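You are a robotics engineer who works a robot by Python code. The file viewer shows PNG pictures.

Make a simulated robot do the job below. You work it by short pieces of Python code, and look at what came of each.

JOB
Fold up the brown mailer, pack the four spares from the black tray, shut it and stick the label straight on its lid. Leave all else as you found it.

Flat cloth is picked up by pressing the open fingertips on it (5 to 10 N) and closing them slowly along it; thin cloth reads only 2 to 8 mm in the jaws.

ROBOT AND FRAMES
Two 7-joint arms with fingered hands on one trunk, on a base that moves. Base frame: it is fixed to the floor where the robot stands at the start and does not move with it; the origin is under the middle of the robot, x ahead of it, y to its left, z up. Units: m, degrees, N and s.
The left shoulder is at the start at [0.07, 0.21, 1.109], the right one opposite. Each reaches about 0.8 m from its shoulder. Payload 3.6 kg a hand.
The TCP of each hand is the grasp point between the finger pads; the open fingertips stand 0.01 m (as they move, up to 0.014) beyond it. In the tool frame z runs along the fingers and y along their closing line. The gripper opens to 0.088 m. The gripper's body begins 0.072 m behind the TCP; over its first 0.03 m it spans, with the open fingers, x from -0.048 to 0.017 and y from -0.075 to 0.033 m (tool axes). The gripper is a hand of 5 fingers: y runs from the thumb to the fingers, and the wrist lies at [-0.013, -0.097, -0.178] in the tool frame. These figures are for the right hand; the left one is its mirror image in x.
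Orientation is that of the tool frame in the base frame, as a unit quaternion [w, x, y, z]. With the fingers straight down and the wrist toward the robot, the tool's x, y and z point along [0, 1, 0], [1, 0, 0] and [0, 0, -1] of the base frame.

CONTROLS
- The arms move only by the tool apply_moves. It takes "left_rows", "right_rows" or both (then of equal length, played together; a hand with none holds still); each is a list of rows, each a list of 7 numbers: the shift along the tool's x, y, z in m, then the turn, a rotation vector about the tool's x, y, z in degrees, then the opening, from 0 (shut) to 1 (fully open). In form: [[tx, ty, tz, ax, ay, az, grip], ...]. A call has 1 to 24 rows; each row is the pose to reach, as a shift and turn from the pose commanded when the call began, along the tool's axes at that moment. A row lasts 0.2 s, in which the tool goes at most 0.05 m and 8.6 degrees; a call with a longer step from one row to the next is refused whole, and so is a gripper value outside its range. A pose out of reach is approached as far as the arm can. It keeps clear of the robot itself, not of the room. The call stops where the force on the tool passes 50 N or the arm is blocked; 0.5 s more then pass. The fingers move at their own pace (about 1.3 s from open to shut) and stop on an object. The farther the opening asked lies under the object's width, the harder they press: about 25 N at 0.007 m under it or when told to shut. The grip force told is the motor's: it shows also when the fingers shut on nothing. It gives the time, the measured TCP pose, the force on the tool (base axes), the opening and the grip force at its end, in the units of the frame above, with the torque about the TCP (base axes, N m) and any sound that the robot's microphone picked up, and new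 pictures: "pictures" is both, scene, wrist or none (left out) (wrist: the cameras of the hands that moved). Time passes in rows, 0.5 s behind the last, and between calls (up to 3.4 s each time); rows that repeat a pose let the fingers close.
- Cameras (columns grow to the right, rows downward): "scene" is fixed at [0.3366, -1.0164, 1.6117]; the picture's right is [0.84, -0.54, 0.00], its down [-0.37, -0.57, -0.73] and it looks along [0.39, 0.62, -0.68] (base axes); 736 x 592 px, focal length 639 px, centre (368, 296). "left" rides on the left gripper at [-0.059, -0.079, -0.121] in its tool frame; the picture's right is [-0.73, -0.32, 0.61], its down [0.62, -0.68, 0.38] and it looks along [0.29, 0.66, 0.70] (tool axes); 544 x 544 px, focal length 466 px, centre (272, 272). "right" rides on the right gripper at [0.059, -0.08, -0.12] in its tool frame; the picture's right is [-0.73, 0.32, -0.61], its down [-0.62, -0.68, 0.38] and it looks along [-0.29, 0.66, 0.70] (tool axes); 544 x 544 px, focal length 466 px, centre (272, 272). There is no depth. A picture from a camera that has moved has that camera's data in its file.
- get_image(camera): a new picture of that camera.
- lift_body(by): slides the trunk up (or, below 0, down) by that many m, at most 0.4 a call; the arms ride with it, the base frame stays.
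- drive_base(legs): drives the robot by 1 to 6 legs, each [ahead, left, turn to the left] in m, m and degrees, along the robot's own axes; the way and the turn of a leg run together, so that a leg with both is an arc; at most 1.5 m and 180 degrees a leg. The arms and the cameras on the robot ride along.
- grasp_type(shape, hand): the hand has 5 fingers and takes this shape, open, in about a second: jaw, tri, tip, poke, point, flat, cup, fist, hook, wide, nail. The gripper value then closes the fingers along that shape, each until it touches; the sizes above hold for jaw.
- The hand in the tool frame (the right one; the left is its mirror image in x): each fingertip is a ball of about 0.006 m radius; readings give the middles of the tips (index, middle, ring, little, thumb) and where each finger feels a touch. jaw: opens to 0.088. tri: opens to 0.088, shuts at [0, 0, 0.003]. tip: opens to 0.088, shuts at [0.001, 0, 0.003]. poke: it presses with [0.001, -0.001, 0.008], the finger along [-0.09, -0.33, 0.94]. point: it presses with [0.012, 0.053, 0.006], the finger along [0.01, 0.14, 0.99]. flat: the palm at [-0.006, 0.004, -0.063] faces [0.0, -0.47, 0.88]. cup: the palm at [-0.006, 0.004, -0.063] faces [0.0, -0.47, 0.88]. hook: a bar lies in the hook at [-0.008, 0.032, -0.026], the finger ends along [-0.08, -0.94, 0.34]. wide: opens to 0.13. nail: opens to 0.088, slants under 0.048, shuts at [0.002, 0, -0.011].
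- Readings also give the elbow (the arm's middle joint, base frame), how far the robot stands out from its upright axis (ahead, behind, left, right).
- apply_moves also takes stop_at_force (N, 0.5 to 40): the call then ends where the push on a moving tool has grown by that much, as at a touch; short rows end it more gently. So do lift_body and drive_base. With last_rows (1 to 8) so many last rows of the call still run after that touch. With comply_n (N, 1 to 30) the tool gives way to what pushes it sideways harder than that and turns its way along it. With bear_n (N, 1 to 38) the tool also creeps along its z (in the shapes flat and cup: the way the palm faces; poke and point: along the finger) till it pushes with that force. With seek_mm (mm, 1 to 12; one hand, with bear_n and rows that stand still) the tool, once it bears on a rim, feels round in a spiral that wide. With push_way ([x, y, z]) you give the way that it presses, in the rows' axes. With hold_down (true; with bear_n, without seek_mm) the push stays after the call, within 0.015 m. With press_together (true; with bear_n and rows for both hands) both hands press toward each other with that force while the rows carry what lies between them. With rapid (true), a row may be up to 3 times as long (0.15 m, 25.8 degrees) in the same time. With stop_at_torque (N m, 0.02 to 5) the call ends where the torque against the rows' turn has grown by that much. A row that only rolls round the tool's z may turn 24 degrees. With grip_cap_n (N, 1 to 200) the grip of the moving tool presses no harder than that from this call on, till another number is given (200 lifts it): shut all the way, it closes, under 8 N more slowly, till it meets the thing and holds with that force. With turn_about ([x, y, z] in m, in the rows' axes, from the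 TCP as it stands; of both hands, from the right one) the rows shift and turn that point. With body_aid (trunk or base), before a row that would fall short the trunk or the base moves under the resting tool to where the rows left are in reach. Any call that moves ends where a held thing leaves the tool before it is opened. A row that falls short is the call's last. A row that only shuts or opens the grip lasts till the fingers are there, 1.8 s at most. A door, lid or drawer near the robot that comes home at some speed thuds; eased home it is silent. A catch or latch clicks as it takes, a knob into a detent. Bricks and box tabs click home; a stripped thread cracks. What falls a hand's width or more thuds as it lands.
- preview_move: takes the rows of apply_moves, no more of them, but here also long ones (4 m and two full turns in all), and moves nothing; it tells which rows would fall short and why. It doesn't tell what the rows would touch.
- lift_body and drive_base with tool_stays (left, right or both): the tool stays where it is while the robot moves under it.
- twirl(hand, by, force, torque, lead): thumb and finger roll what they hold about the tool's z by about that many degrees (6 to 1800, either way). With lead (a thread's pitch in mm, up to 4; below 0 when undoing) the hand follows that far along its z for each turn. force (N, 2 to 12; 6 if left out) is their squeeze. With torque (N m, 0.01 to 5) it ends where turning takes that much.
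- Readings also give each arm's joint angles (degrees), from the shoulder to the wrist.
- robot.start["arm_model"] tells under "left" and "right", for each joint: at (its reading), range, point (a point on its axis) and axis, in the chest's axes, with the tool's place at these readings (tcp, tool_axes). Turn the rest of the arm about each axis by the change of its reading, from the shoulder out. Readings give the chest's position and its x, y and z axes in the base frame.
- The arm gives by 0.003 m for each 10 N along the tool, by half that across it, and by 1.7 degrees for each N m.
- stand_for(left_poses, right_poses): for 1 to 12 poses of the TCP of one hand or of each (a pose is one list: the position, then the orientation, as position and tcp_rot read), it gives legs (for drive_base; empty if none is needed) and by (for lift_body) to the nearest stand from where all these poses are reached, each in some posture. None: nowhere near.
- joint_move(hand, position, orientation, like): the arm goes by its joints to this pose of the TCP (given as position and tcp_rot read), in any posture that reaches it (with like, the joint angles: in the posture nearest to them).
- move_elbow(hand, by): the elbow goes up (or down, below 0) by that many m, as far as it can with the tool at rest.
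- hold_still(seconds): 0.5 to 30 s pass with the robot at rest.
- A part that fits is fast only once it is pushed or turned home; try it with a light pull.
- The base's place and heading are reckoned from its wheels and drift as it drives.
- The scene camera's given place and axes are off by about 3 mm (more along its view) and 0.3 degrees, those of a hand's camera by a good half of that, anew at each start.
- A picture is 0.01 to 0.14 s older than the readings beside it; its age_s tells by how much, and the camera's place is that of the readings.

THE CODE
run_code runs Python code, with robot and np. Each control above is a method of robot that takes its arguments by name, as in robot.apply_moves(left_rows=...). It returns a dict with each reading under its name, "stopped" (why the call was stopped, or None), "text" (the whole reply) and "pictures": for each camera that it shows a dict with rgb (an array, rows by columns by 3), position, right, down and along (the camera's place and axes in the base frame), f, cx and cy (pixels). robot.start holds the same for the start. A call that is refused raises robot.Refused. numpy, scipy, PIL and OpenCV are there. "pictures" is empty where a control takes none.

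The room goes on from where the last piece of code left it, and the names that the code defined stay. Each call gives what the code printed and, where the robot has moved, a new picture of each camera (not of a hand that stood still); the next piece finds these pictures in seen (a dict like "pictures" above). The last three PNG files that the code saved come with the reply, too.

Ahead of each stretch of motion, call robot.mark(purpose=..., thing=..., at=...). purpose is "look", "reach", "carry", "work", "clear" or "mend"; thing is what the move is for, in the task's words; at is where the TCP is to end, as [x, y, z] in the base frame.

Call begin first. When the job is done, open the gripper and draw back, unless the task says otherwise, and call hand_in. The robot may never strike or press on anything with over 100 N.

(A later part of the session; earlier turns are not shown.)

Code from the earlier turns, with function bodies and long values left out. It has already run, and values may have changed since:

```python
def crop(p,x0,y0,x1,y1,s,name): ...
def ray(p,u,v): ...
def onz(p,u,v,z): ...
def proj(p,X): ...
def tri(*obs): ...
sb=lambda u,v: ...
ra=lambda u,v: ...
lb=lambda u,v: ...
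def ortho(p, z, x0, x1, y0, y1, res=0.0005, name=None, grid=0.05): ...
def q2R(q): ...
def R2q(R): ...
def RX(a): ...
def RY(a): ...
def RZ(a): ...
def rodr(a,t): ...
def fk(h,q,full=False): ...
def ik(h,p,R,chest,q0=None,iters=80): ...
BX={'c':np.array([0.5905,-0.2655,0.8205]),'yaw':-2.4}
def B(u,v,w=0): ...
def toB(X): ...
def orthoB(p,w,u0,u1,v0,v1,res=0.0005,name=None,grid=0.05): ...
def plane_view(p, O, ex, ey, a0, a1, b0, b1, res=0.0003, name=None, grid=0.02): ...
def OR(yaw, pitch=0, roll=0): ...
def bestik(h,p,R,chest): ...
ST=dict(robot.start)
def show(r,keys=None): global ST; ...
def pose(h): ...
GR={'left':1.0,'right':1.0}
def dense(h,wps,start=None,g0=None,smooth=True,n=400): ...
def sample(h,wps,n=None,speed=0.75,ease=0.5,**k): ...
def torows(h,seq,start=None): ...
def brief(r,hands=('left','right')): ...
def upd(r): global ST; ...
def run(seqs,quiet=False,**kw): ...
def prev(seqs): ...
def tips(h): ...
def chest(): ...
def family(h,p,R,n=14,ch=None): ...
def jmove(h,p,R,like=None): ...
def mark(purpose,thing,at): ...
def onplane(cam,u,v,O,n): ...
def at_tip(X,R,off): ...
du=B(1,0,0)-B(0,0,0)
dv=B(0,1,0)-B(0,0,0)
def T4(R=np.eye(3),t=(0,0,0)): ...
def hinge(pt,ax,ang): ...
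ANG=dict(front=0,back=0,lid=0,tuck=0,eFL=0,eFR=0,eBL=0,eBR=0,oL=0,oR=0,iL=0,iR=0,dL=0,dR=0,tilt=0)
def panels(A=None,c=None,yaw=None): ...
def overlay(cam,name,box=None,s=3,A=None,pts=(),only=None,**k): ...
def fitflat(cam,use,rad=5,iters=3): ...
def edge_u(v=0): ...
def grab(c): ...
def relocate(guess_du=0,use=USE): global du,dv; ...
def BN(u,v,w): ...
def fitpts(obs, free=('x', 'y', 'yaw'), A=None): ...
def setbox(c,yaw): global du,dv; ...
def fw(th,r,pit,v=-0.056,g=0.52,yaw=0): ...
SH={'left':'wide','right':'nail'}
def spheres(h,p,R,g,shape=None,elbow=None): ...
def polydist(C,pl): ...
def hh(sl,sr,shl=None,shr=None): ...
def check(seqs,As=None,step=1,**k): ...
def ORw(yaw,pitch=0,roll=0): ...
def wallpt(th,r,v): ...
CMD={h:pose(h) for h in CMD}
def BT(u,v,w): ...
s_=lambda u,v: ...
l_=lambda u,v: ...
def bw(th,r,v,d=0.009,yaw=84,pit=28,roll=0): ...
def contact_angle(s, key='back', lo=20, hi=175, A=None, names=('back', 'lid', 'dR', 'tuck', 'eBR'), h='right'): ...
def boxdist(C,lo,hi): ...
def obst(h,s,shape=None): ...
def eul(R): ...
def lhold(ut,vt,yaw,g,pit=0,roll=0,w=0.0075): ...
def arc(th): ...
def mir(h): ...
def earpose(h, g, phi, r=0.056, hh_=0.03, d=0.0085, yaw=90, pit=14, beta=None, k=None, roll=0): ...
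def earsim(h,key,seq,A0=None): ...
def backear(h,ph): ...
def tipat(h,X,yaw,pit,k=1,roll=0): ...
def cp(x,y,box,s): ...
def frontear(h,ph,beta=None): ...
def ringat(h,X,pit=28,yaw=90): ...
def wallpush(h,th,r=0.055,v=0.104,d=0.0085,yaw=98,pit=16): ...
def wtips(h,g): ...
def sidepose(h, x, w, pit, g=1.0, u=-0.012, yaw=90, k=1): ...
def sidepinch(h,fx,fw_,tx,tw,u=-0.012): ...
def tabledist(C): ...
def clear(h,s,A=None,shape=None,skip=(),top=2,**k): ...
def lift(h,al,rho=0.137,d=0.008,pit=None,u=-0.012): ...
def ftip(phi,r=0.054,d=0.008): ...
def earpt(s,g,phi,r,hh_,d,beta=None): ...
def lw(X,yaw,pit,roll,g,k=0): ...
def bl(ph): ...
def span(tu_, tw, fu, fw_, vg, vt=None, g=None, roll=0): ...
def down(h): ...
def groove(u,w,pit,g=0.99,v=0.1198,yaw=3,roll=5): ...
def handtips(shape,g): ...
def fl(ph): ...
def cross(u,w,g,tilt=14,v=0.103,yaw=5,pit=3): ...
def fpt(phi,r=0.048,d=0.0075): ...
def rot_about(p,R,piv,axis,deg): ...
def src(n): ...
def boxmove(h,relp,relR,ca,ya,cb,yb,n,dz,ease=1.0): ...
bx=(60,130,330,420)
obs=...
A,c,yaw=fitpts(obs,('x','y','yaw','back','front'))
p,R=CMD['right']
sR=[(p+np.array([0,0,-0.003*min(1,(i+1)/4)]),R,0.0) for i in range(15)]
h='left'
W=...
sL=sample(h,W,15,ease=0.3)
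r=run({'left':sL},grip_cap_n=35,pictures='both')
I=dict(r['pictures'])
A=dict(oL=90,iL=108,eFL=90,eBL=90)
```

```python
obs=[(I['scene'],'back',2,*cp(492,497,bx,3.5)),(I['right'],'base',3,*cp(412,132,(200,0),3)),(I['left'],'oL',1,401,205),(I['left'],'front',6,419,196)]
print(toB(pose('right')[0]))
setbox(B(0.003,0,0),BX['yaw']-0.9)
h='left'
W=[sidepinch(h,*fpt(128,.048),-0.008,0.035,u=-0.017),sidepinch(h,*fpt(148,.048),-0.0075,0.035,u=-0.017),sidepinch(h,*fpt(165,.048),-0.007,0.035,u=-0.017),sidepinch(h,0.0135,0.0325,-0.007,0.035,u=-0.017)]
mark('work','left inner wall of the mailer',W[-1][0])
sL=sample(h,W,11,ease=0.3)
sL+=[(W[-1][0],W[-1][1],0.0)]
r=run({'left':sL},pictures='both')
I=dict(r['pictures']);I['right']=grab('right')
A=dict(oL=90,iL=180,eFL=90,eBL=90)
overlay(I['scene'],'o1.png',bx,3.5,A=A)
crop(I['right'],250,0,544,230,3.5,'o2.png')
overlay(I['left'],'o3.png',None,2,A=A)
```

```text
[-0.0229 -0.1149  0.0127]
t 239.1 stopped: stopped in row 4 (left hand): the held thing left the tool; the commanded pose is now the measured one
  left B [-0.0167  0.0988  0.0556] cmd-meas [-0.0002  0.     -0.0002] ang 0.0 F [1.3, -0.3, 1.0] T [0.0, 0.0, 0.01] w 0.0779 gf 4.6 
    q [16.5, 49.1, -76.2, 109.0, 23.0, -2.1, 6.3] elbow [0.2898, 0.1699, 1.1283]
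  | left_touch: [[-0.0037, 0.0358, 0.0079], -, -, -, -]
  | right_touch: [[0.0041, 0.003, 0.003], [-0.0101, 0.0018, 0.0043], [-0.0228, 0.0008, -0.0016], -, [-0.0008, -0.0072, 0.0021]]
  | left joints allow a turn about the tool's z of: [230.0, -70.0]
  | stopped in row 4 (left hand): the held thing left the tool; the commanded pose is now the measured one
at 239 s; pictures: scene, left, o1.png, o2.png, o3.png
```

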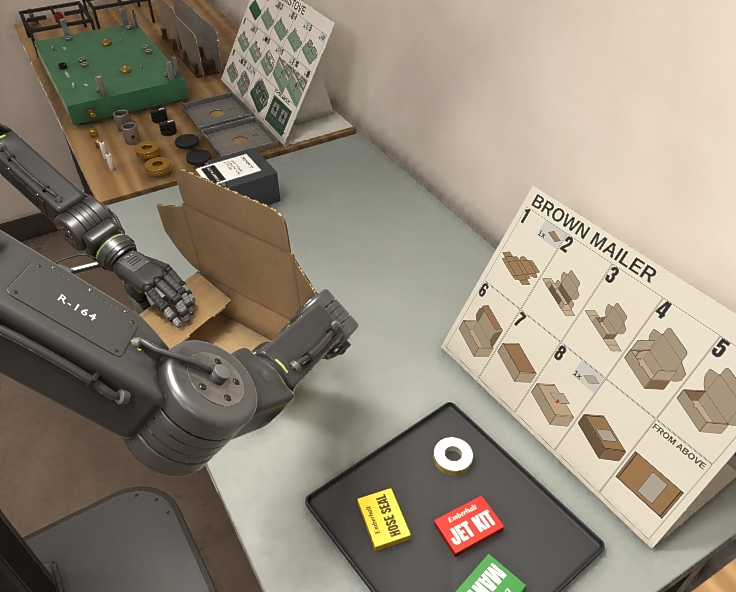

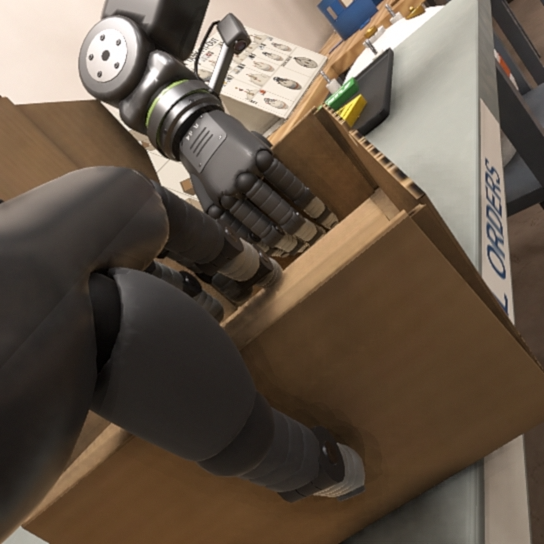

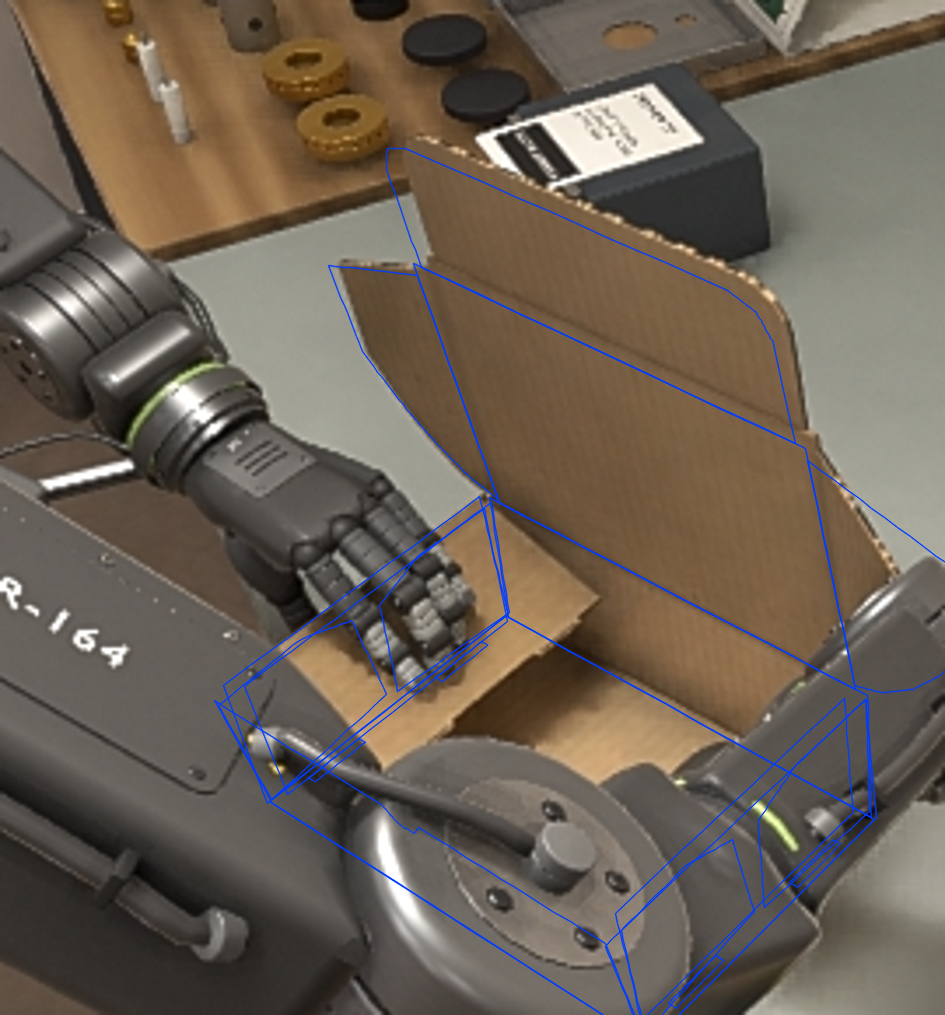

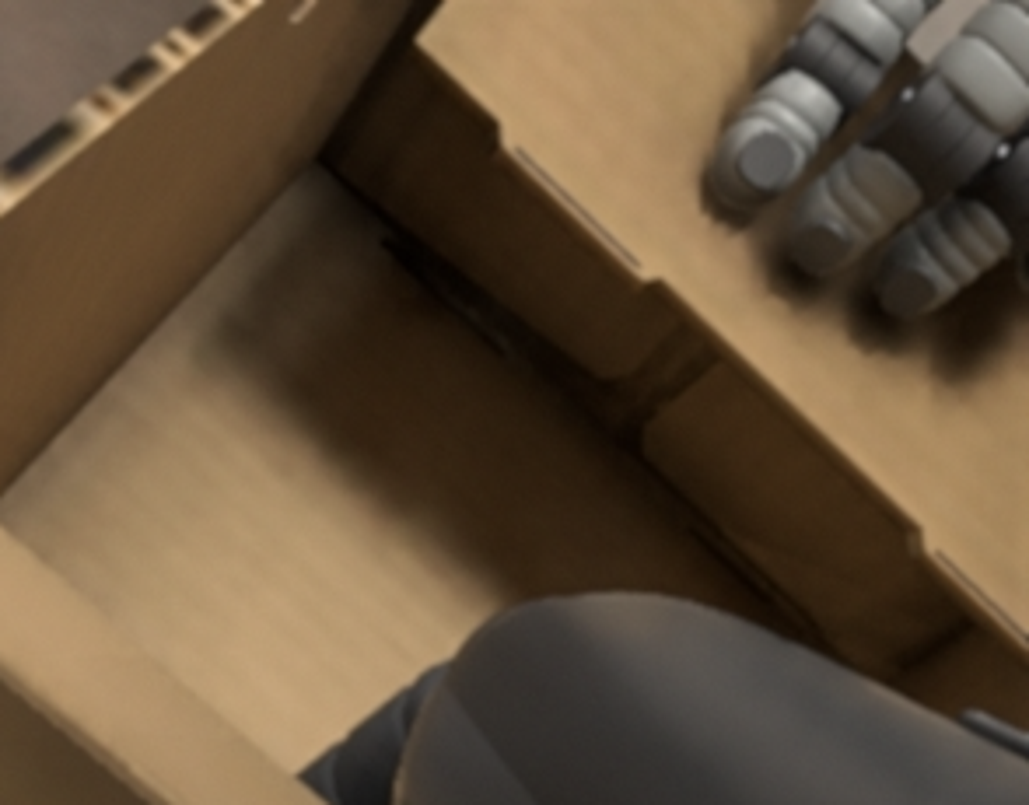

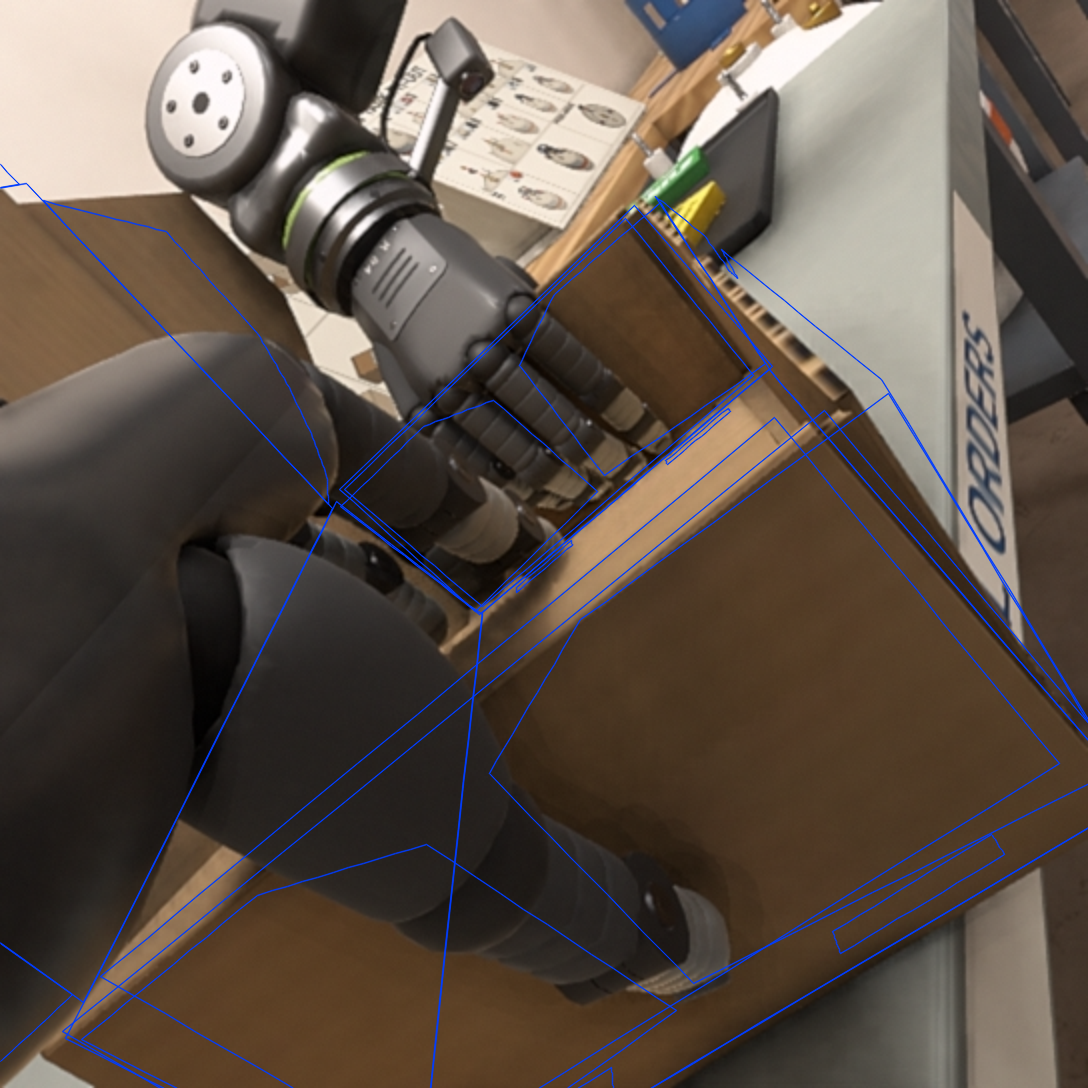

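```python
import re
def runall(seqs,tries=4,**kw):
    n=max(len(s) for s in seqs.values());seqs={h:list(s)+[s[-1]]*(n-len(s)) for h,s in seqs.items()}
    assert n<=24
    for k in range(tries):
        r=run(seqs,quiet=True,**kw)
        if not(r['stopped'] and 'held thing left' in r['stopped']): break
        i=int(re.search(r'row (\d+)',r['stopped']).group(1));print('resume after row',i,ST['left_grip_width'],ST['right_grip_width'])
        i=max(0,i-2);seqs={h:s[i:] for h,s in seqs.items()}
    brief(r,tuple(seqs));return r
GR['left']=0.45
sL=sample(h,W,9,ease=0.2)
sL+=[(W[-1][0],W[-1][1],0.0)]
r=runall({'left':sL},pictures='both')
I=dict(r['pictures']);I['right']=grab('right')
A=dict(oL=90,iL=180,eFL=90,eBL=90)
overlay(I['scene'],'o1.png',bx,3.5,A=A)
crop(I['right'],250,0,544,230,3.5,'o2.png')
overlay(I['left'],'o3.png',None,2,A=A)
```

```text
t 248.6 stopped: None
  left B [-0.0168  0.1168  0.0387] cmd-meas [ 0.     -0.0006 -0.001 ] ang 0.6 F [0.9, -1.0, 2.6] T [-0.08, 0.01, -0.02] w 0.0779 gf 4.9 
    q [27.4, 41.3, -80.3, 115.0, 28.9, -49.8, 9.7] elbow [0.3378, 0.1391, 1.1214]
  | left_touch: [[-0.0043, 0.0367, 0.0082], -, -, -, -]
  | right_touch: [[0.0044, 0.003, 0.003], [-0.0092, 0.0013, 0.0032], [-0.0229, 0.0013, -0.0013], -, [-0.0022, -0.0069, 0.0032]]
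  | left joints allow a turn about the tool's z of: [220.0, -90.0]
at 249 s; pictures: scene, left, o1.png, o2.png, o3.png
```

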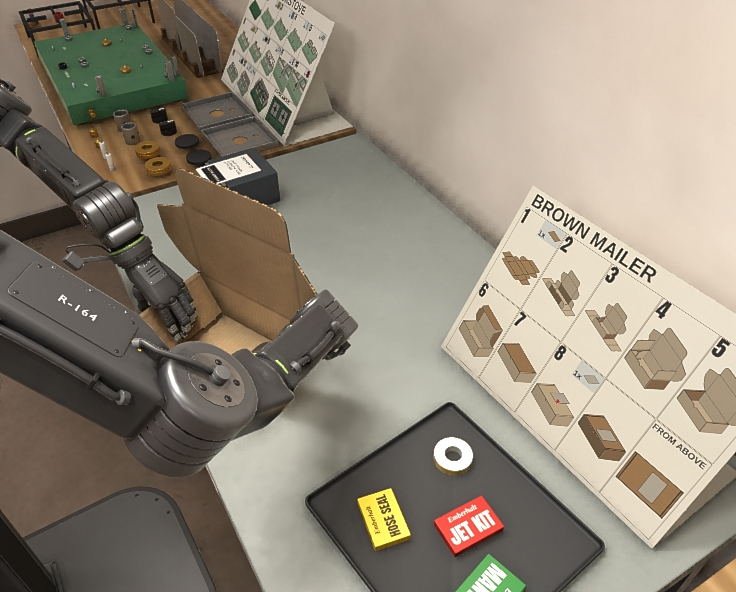

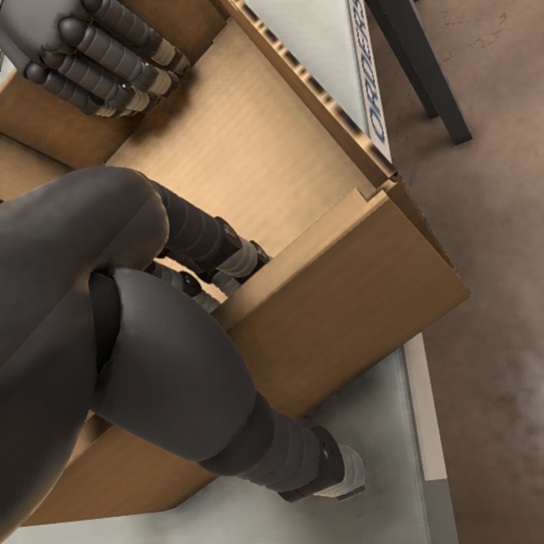

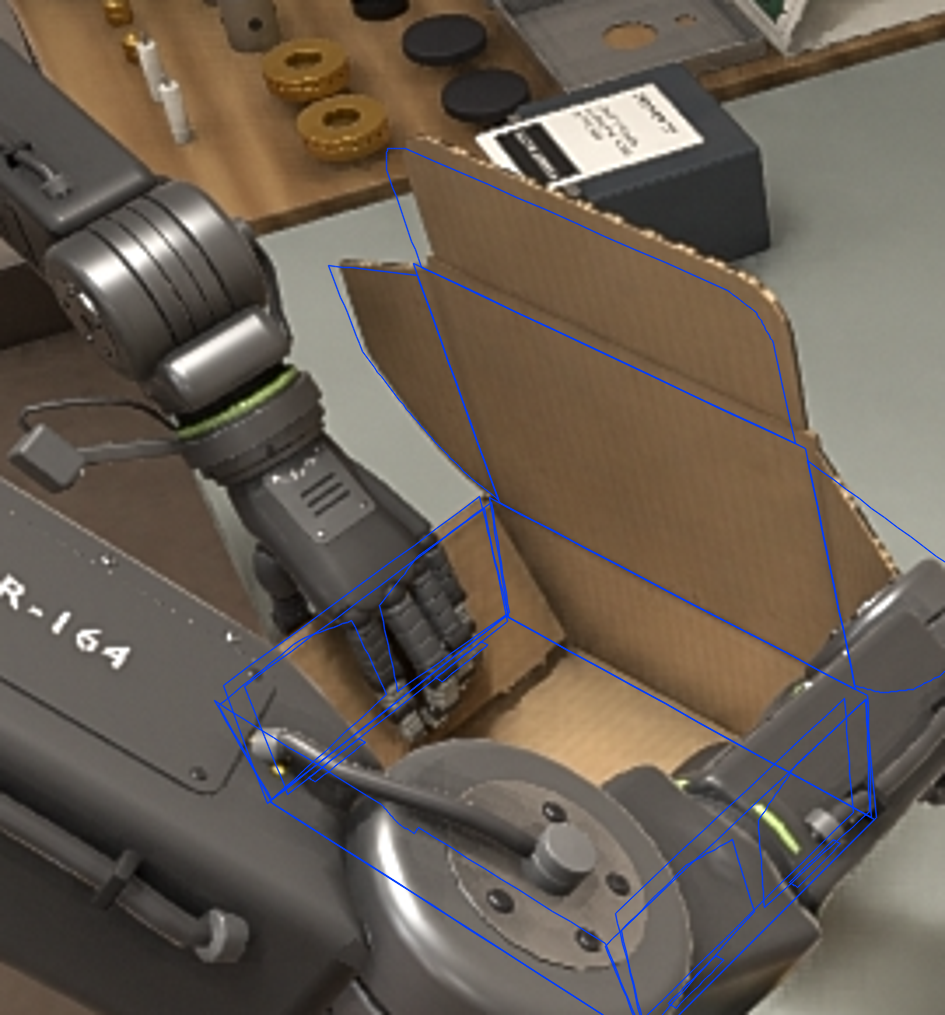

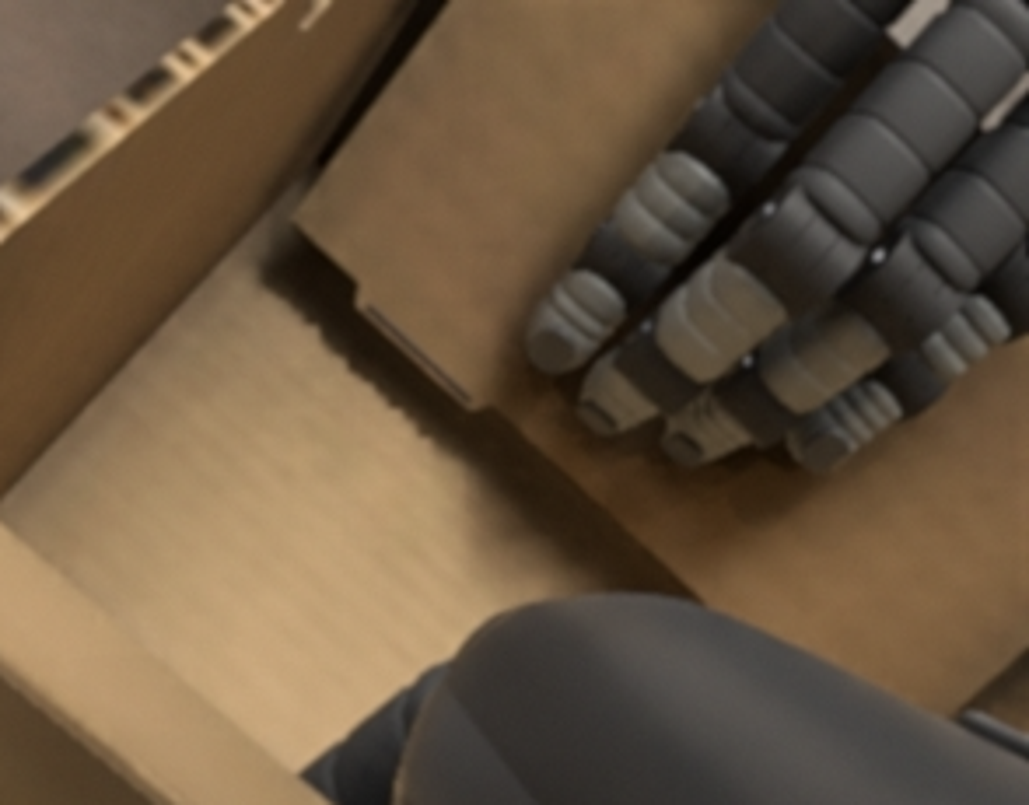

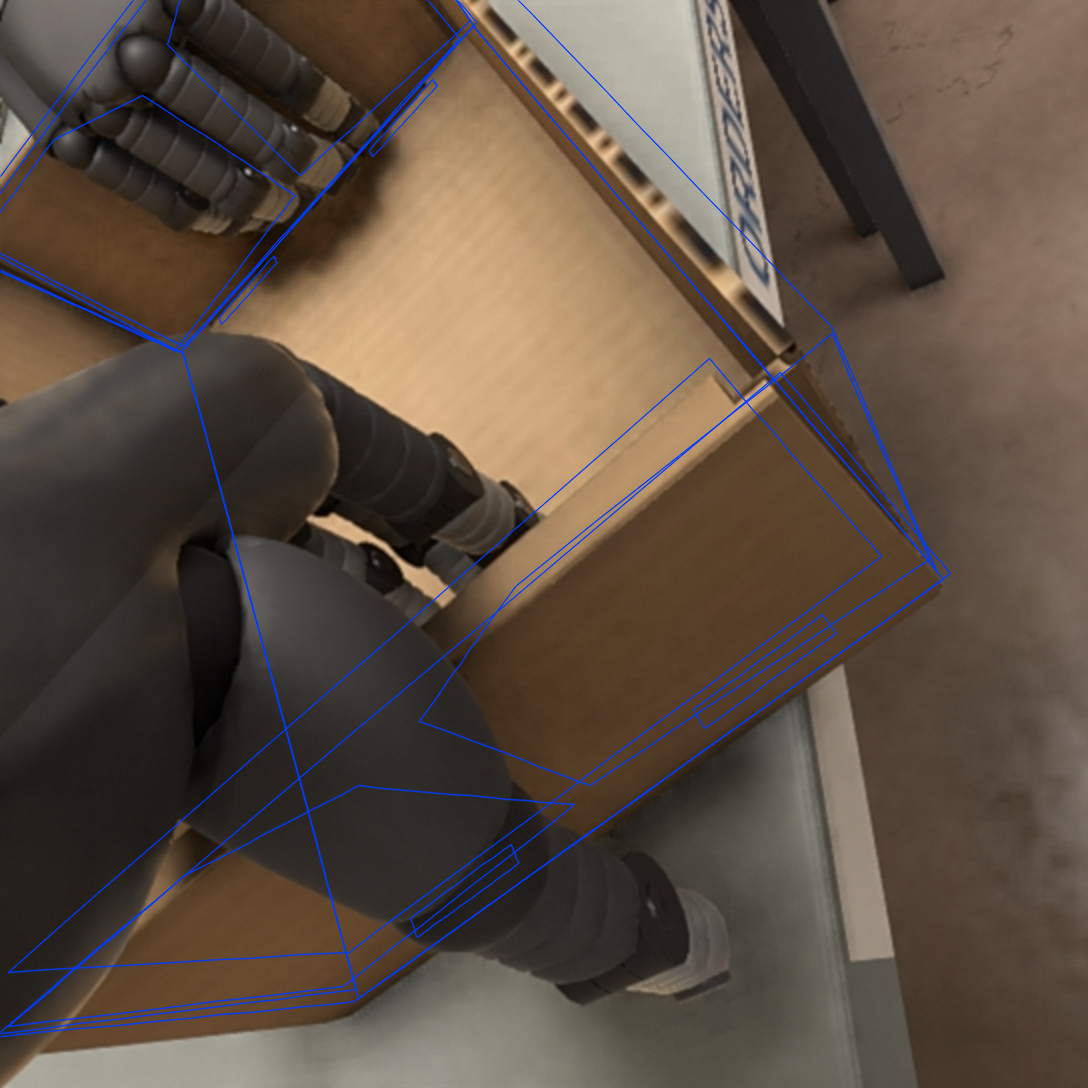

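```python
p,R=CMD['left']
mark('work','left inner wall of the mailer',p)
r=run({'left':[(p,R,0.65),(p,R,0.0)]},grip_cap_n=36,pictures='both')
print(ST['left_fingertips'])
I=dict(r['pictures']);I['right']=grab('right')
crop(I['right'],250,0,544,230,3.5,'o2.png')
```

```text
t 255.0 stopped: None
  left B [-0.0183  0.1185  0.0372] cmd-meas [ 0.002  -0.0015  0.0005] ang 0.6 F [-0.8, 3.1, -0.1] T [-0.02, 0.01, 0.0] w 0.0484 gf 14.0 
    q [27.2, 41.4, -80.4, 115.1, 28.6, -49.9, 9.8] elbow [0.3356, 0.1386, 1.1181]
  | left_mean force: [0.22, -0.39, 0.91]
  | left_touch: [[-0.0052, 0.0393, 0.0073], [0.0083, 0.0373, 0.007], -, -, [-0.0011, -0.0034, 0.0]]
  | right_mean force: [-0.03, 0.85, 2.04]
  | right_touch: [[0.0036, 0.0031, 0.0023], [-0.0093, 0.0019, 0.0031], [-0.0228, 0.0011, -0.001], -, [-0.0018, -0.0069, 0.0014]]
  | left joints allow a turn about the tool's z of: [220.0, -90.0]
[[-0.0049, 0.0409, 0.0038], [0.0088, 0.0422, 0.003], [0.023, 0.0437, 0.001], [0.036, 0.0486, -0.0174], [-0.001, -0.0072, 0.0011]]
at 255 s; pictures: scene, left, o2.png
```

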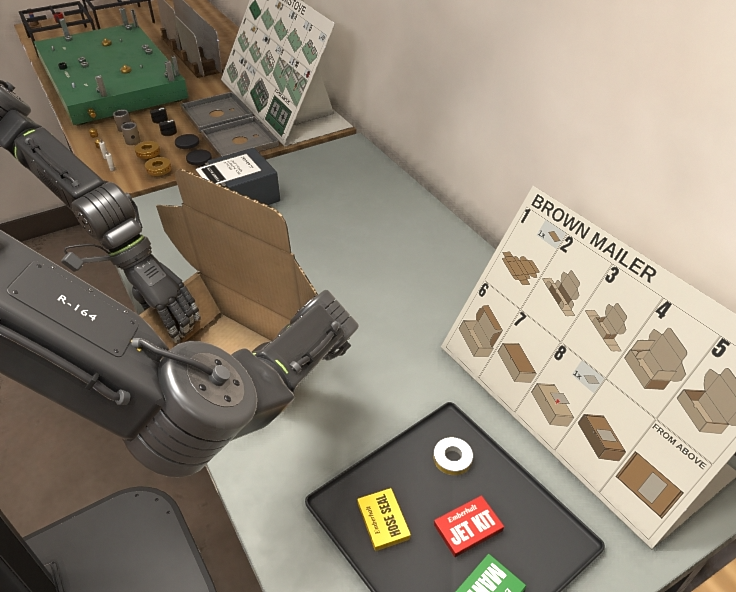

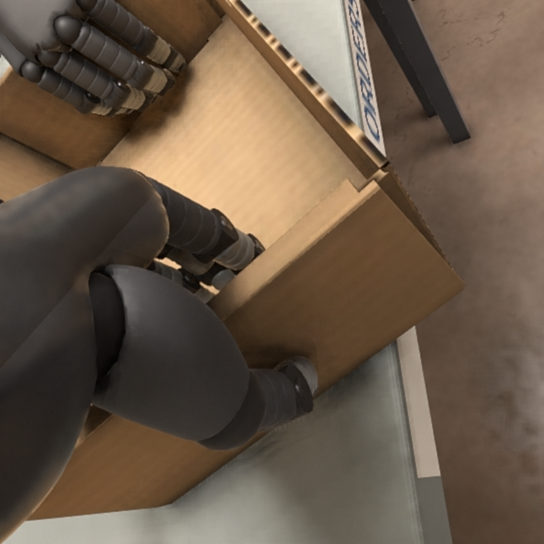

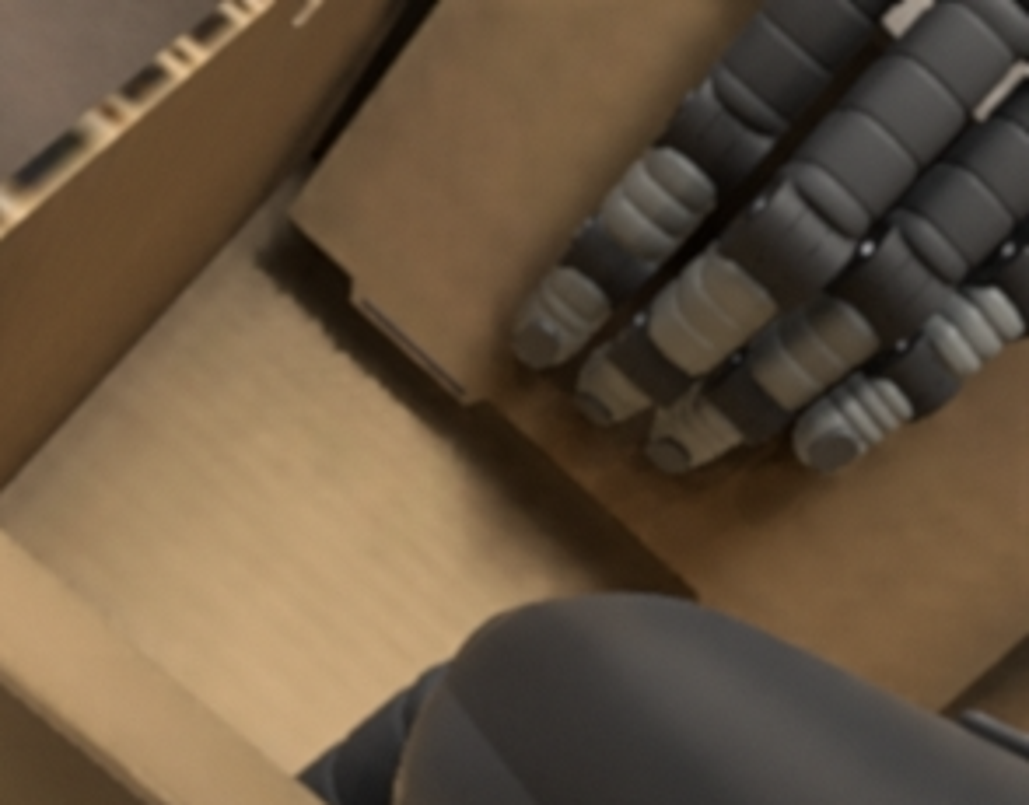

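```python
r=run({'left':[(p,R,0.0)]*3},pictures='none')
print(ST['left_fingertips'])
I['right']=grab('right');I['scene']=grab('scene');I['left']=grab('left')
crop(I['right'],250,0,544,230,3.5,'o2.png')
crop(I['scene'],130,250,270,380,7,'o1.png')
```

```text
t 257.4 stopped: None
  left B [-0.019   0.1206  0.0361] cmd-meas [ 0.0035 -0.0032  0.0016] ang 0.3 F [-3.5, 9.4, 2.1] T [-0.08, -0.01, -0.01] w 0.0352 gf 24.9 
    q [27.1, 41.7, -80.4, 115.1, 28.6, -49.7, 9.7] elbow [0.3405, 0.1387, 1.1226]
  | left_mean force: [-4.04, 9.7, 1.76]
  | left_touch: [[-0.0061, 0.0296, 0.0063], [0.0087, 0.0291, 0.0048], -, -, [-0.0011, 0.0026, -0.0005]]
  | right_mean force: [3.54, -8.37, 2.18]
  | right_touch: [[0.0042, 0.0019, 0.0031], [-0.0086, 0.0018, 0.0025], [-0.0217, 0.0003, -0.0008], -, [-0.0019, -0.0076, 0.0018]]
  | left joints allow a turn about the tool's z of: [220.0, -90.0]
[[-0.0053, 0.0331, 0.0047], [0.0092, 0.0331, 0.0027], [0.0235, 0.035, 0.0], [0.0379, 0.0498, -0.0185], [-0.0008, -0.0005, -0.0005]]
at 257 s; pictures: scene, left, o2.png, o1.png
```

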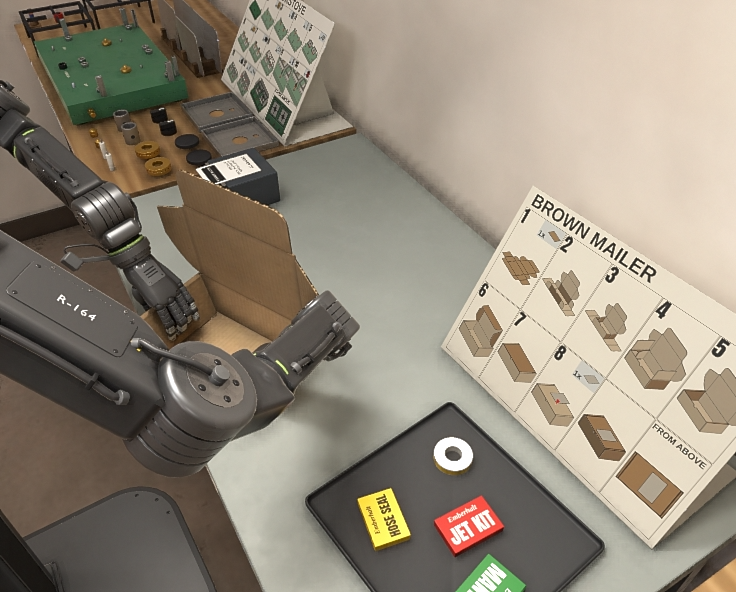

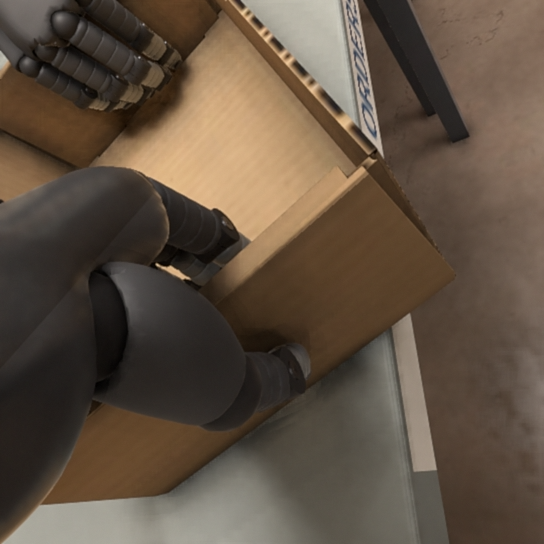

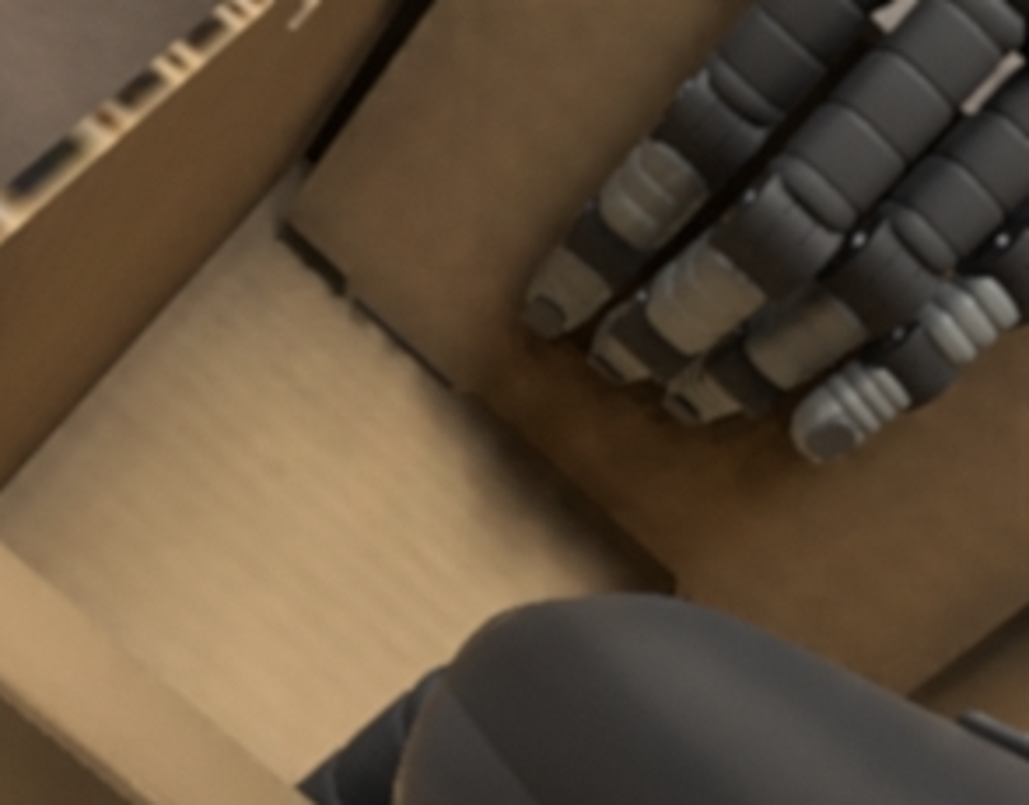

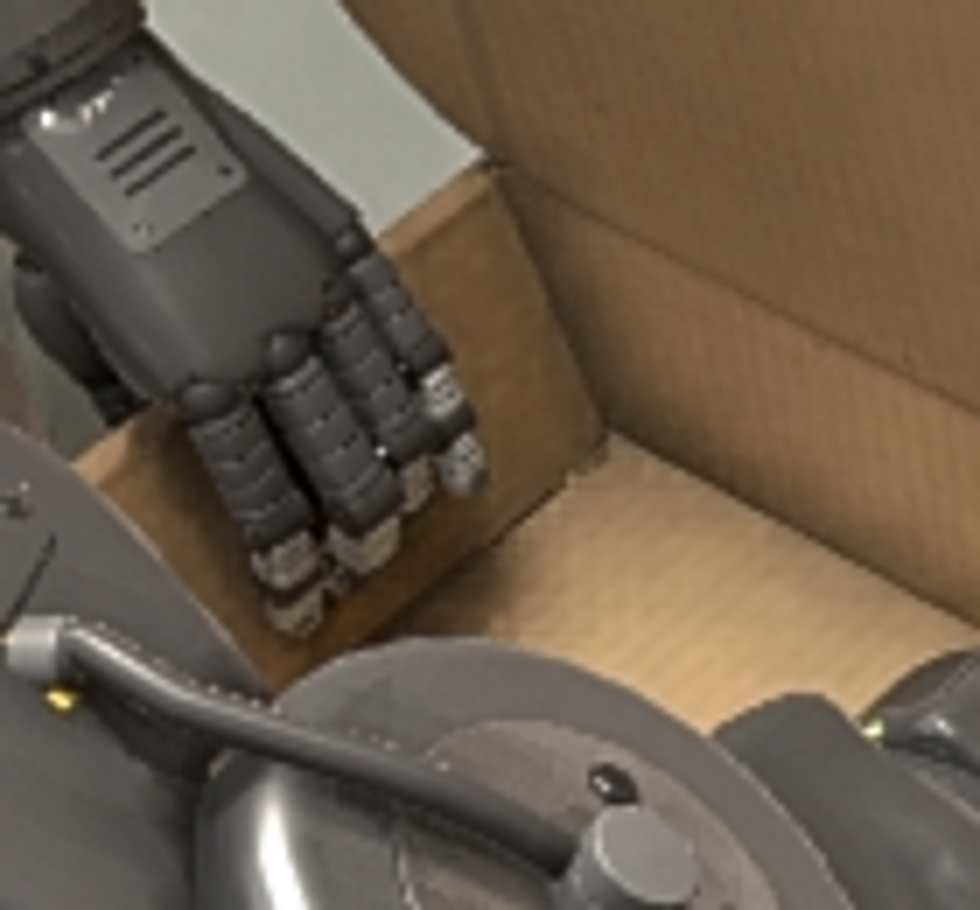

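```python
p,R=CMD['left']
p2,R2=rot_about(p+0.010*dv+np.array([0,0,0.001]),R,p+0.010*dv,du,-4)
print(eul(R),eul(R2))
mark('work','left inner wall of the mailer',p2)
sL=sample('left',[(p2,R2,0.0)],4)+[(p2,R2,0.0)]*2
r=runall({'left':sL},pictures='none')
print(ST['left_fingertips'])
I['right']=grab('right');I['scene']=grab('scene');I['left']=grab('left')
crop(I['right'],250,0,544,230,3.5,'o2.png')
crop(I['scene'],130,250,270,380,7,'o1.png')
```

```text
[-90.  -7.  -0.] [-90.  -3.  -0.]
t 259.2 stopped: None
  left B [-0.0191  0.1288  0.0388] cmd-meas [ 0.0029 -0.0014 -0.0001] ang 0.3 F [-2.0, 3.3, -0.2] T [-0.03, 0.04, -0.03] w 0.0229 gf 25.1 
    q [25.2, 45.2, -79.9, 116.3, 27.9, -43.4, 9.0] elbow [0.3241, 0.1542, 1.1275]
  | left_mean force: [-1.04, 2.09, 0.23]
  | left_touch: [[-0.005, 0.0277, 0.0051], [0.009, 0.0265, 0.0035], [0.0233, 0.025, 0.0012], -, [0.0007, 0.008, 0.0]]
  | right_mean force: [1.07, -2.7, 2.24]
  | right_touch: [[0.0105, 0.0034, 0.0032], [-0.0096, 0.002, 0.0033], [-0.0226, 0.0008, -0.0007], -, [-0.0001, -0.0078, 0.0022]]
  | left joints allow a turn about the tool's z of: [230.0, -100.0]
[[-0.0054, 0.0301, 0.0036], [0.0088, 0.0311, 0.0037], [0.0228, 0.0304, -0.0001], [0.0379, 0.0498, -0.0185], [-0.0017, 0.0041, 0.0001]]
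at 260 s; pictures: scene, left, o2.png, o1.png
```

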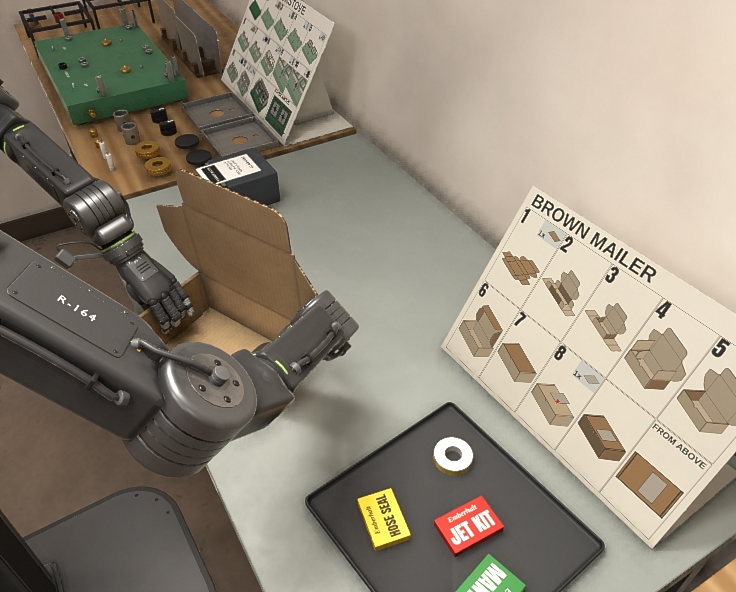

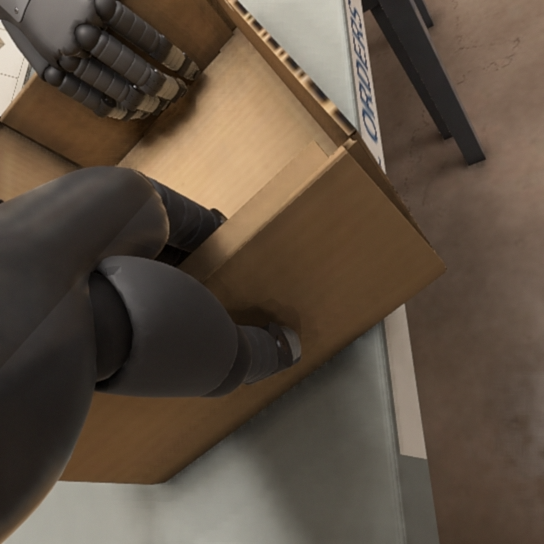

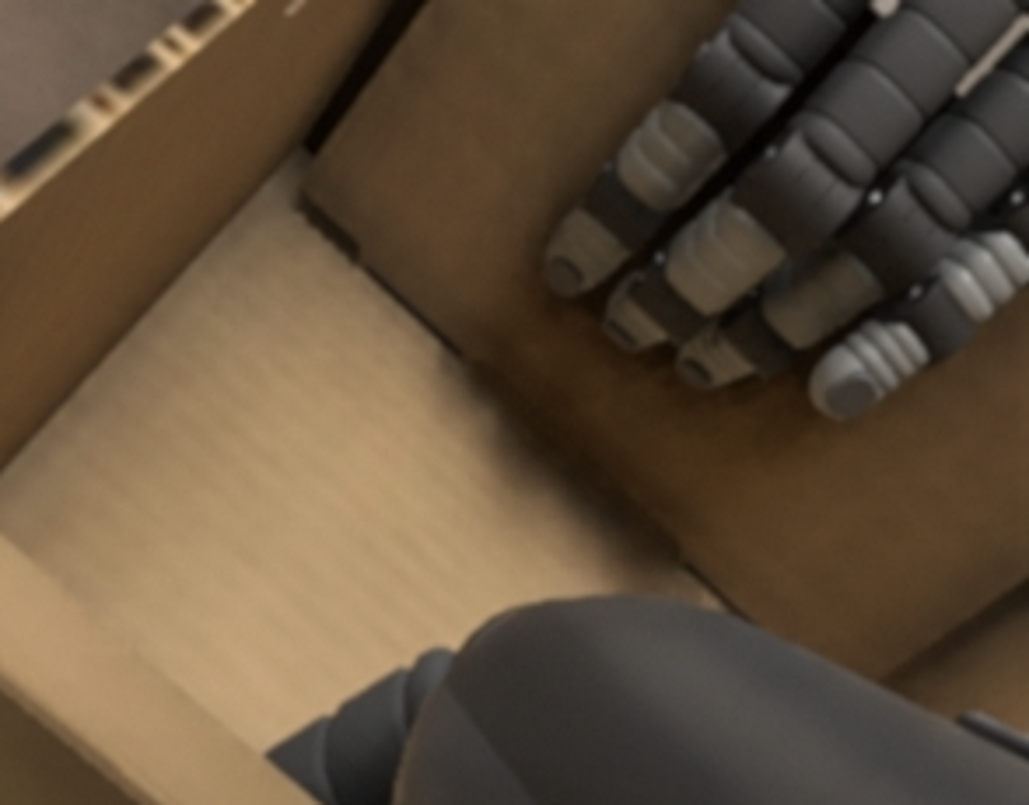

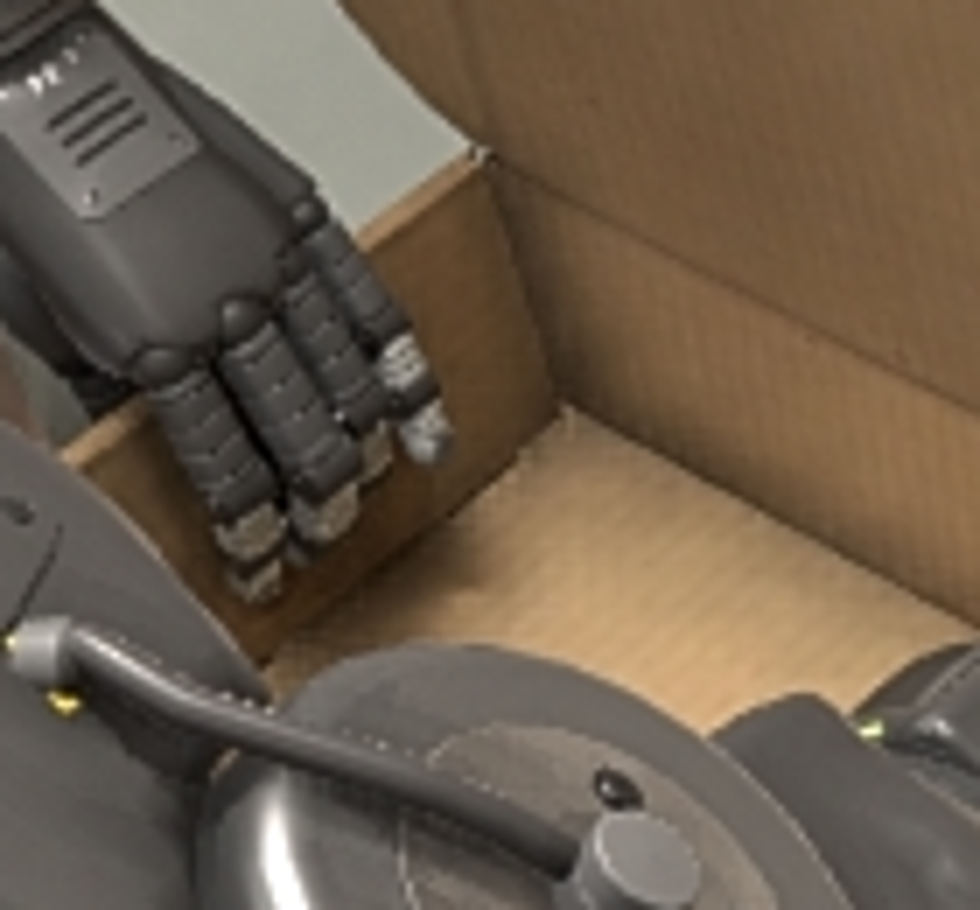

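```python
p,R=CMD['left']
piv=p-0.017*dv
p2,R2=rot_about(p+0.004*dv,R,piv+0.004*dv,du,-3)
mark('work','left inner wall of the mailer',p2)
sL=sample('left',[(p2,R2,0.0)],3)+[(p2,R2,0.0)]*3
r=runall({'left':sL},pictures='none')
print(ST['left_fingertips'])
I['right']=grab('right');I['scene']=grab('scene');I['left']=grab('left')
crop(I['right'],250,0,544,230,3.5,'o2.png')
crop(I['scene'],130,250,270,380,7,'o1.png')
```

```text
t 261.1 stopped: None
  left B [-0.0178  0.1319  0.0368] cmd-meas [ 0.0013 -0.0012  0.001 ] ang 0.2 F [-0.3, 2.7, -0.3] T [0.01, -0.01, -0.08] w 0.0103 gf 25.1 
    q [24.0, 47.0, -79.6, 116.2, 27.3, -38.6, 8.3] elbow [0.3207, 0.1608, 1.1319]
  | left_mean force: [-0.85, 2.27, 0.05]
  | left_touch: [[-0.0054, 0.0197, 0.0031], [0.0096, 0.0206, 0.0023], [0.023, 0.0202, -0.0001], -, [0.0004, 0.0113, 0.0005]]
  | right_mean force: [0.8, -3.22, 2.25]
  | right_touch: [[0.0045, 0.0028, 0.0041], [-0.0109, 0.0019, 0.0036], [-0.0223, 0.0008, -0.0001], -, [-0.0023, -0.0072, 0.0011]]
  | left joints allow a turn about the tool's z of: [230.0, -110.0]
[[-0.0046, 0.0234, 0.0036], [0.01, 0.0242, 0.003], [0.0232, 0.0244, 0.0003], [0.0379, 0.0498, -0.0185], [0.0002, 0.0073, 0.0004]]
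at 261 s; pictures: scene, left, o2.png, o1.png
```

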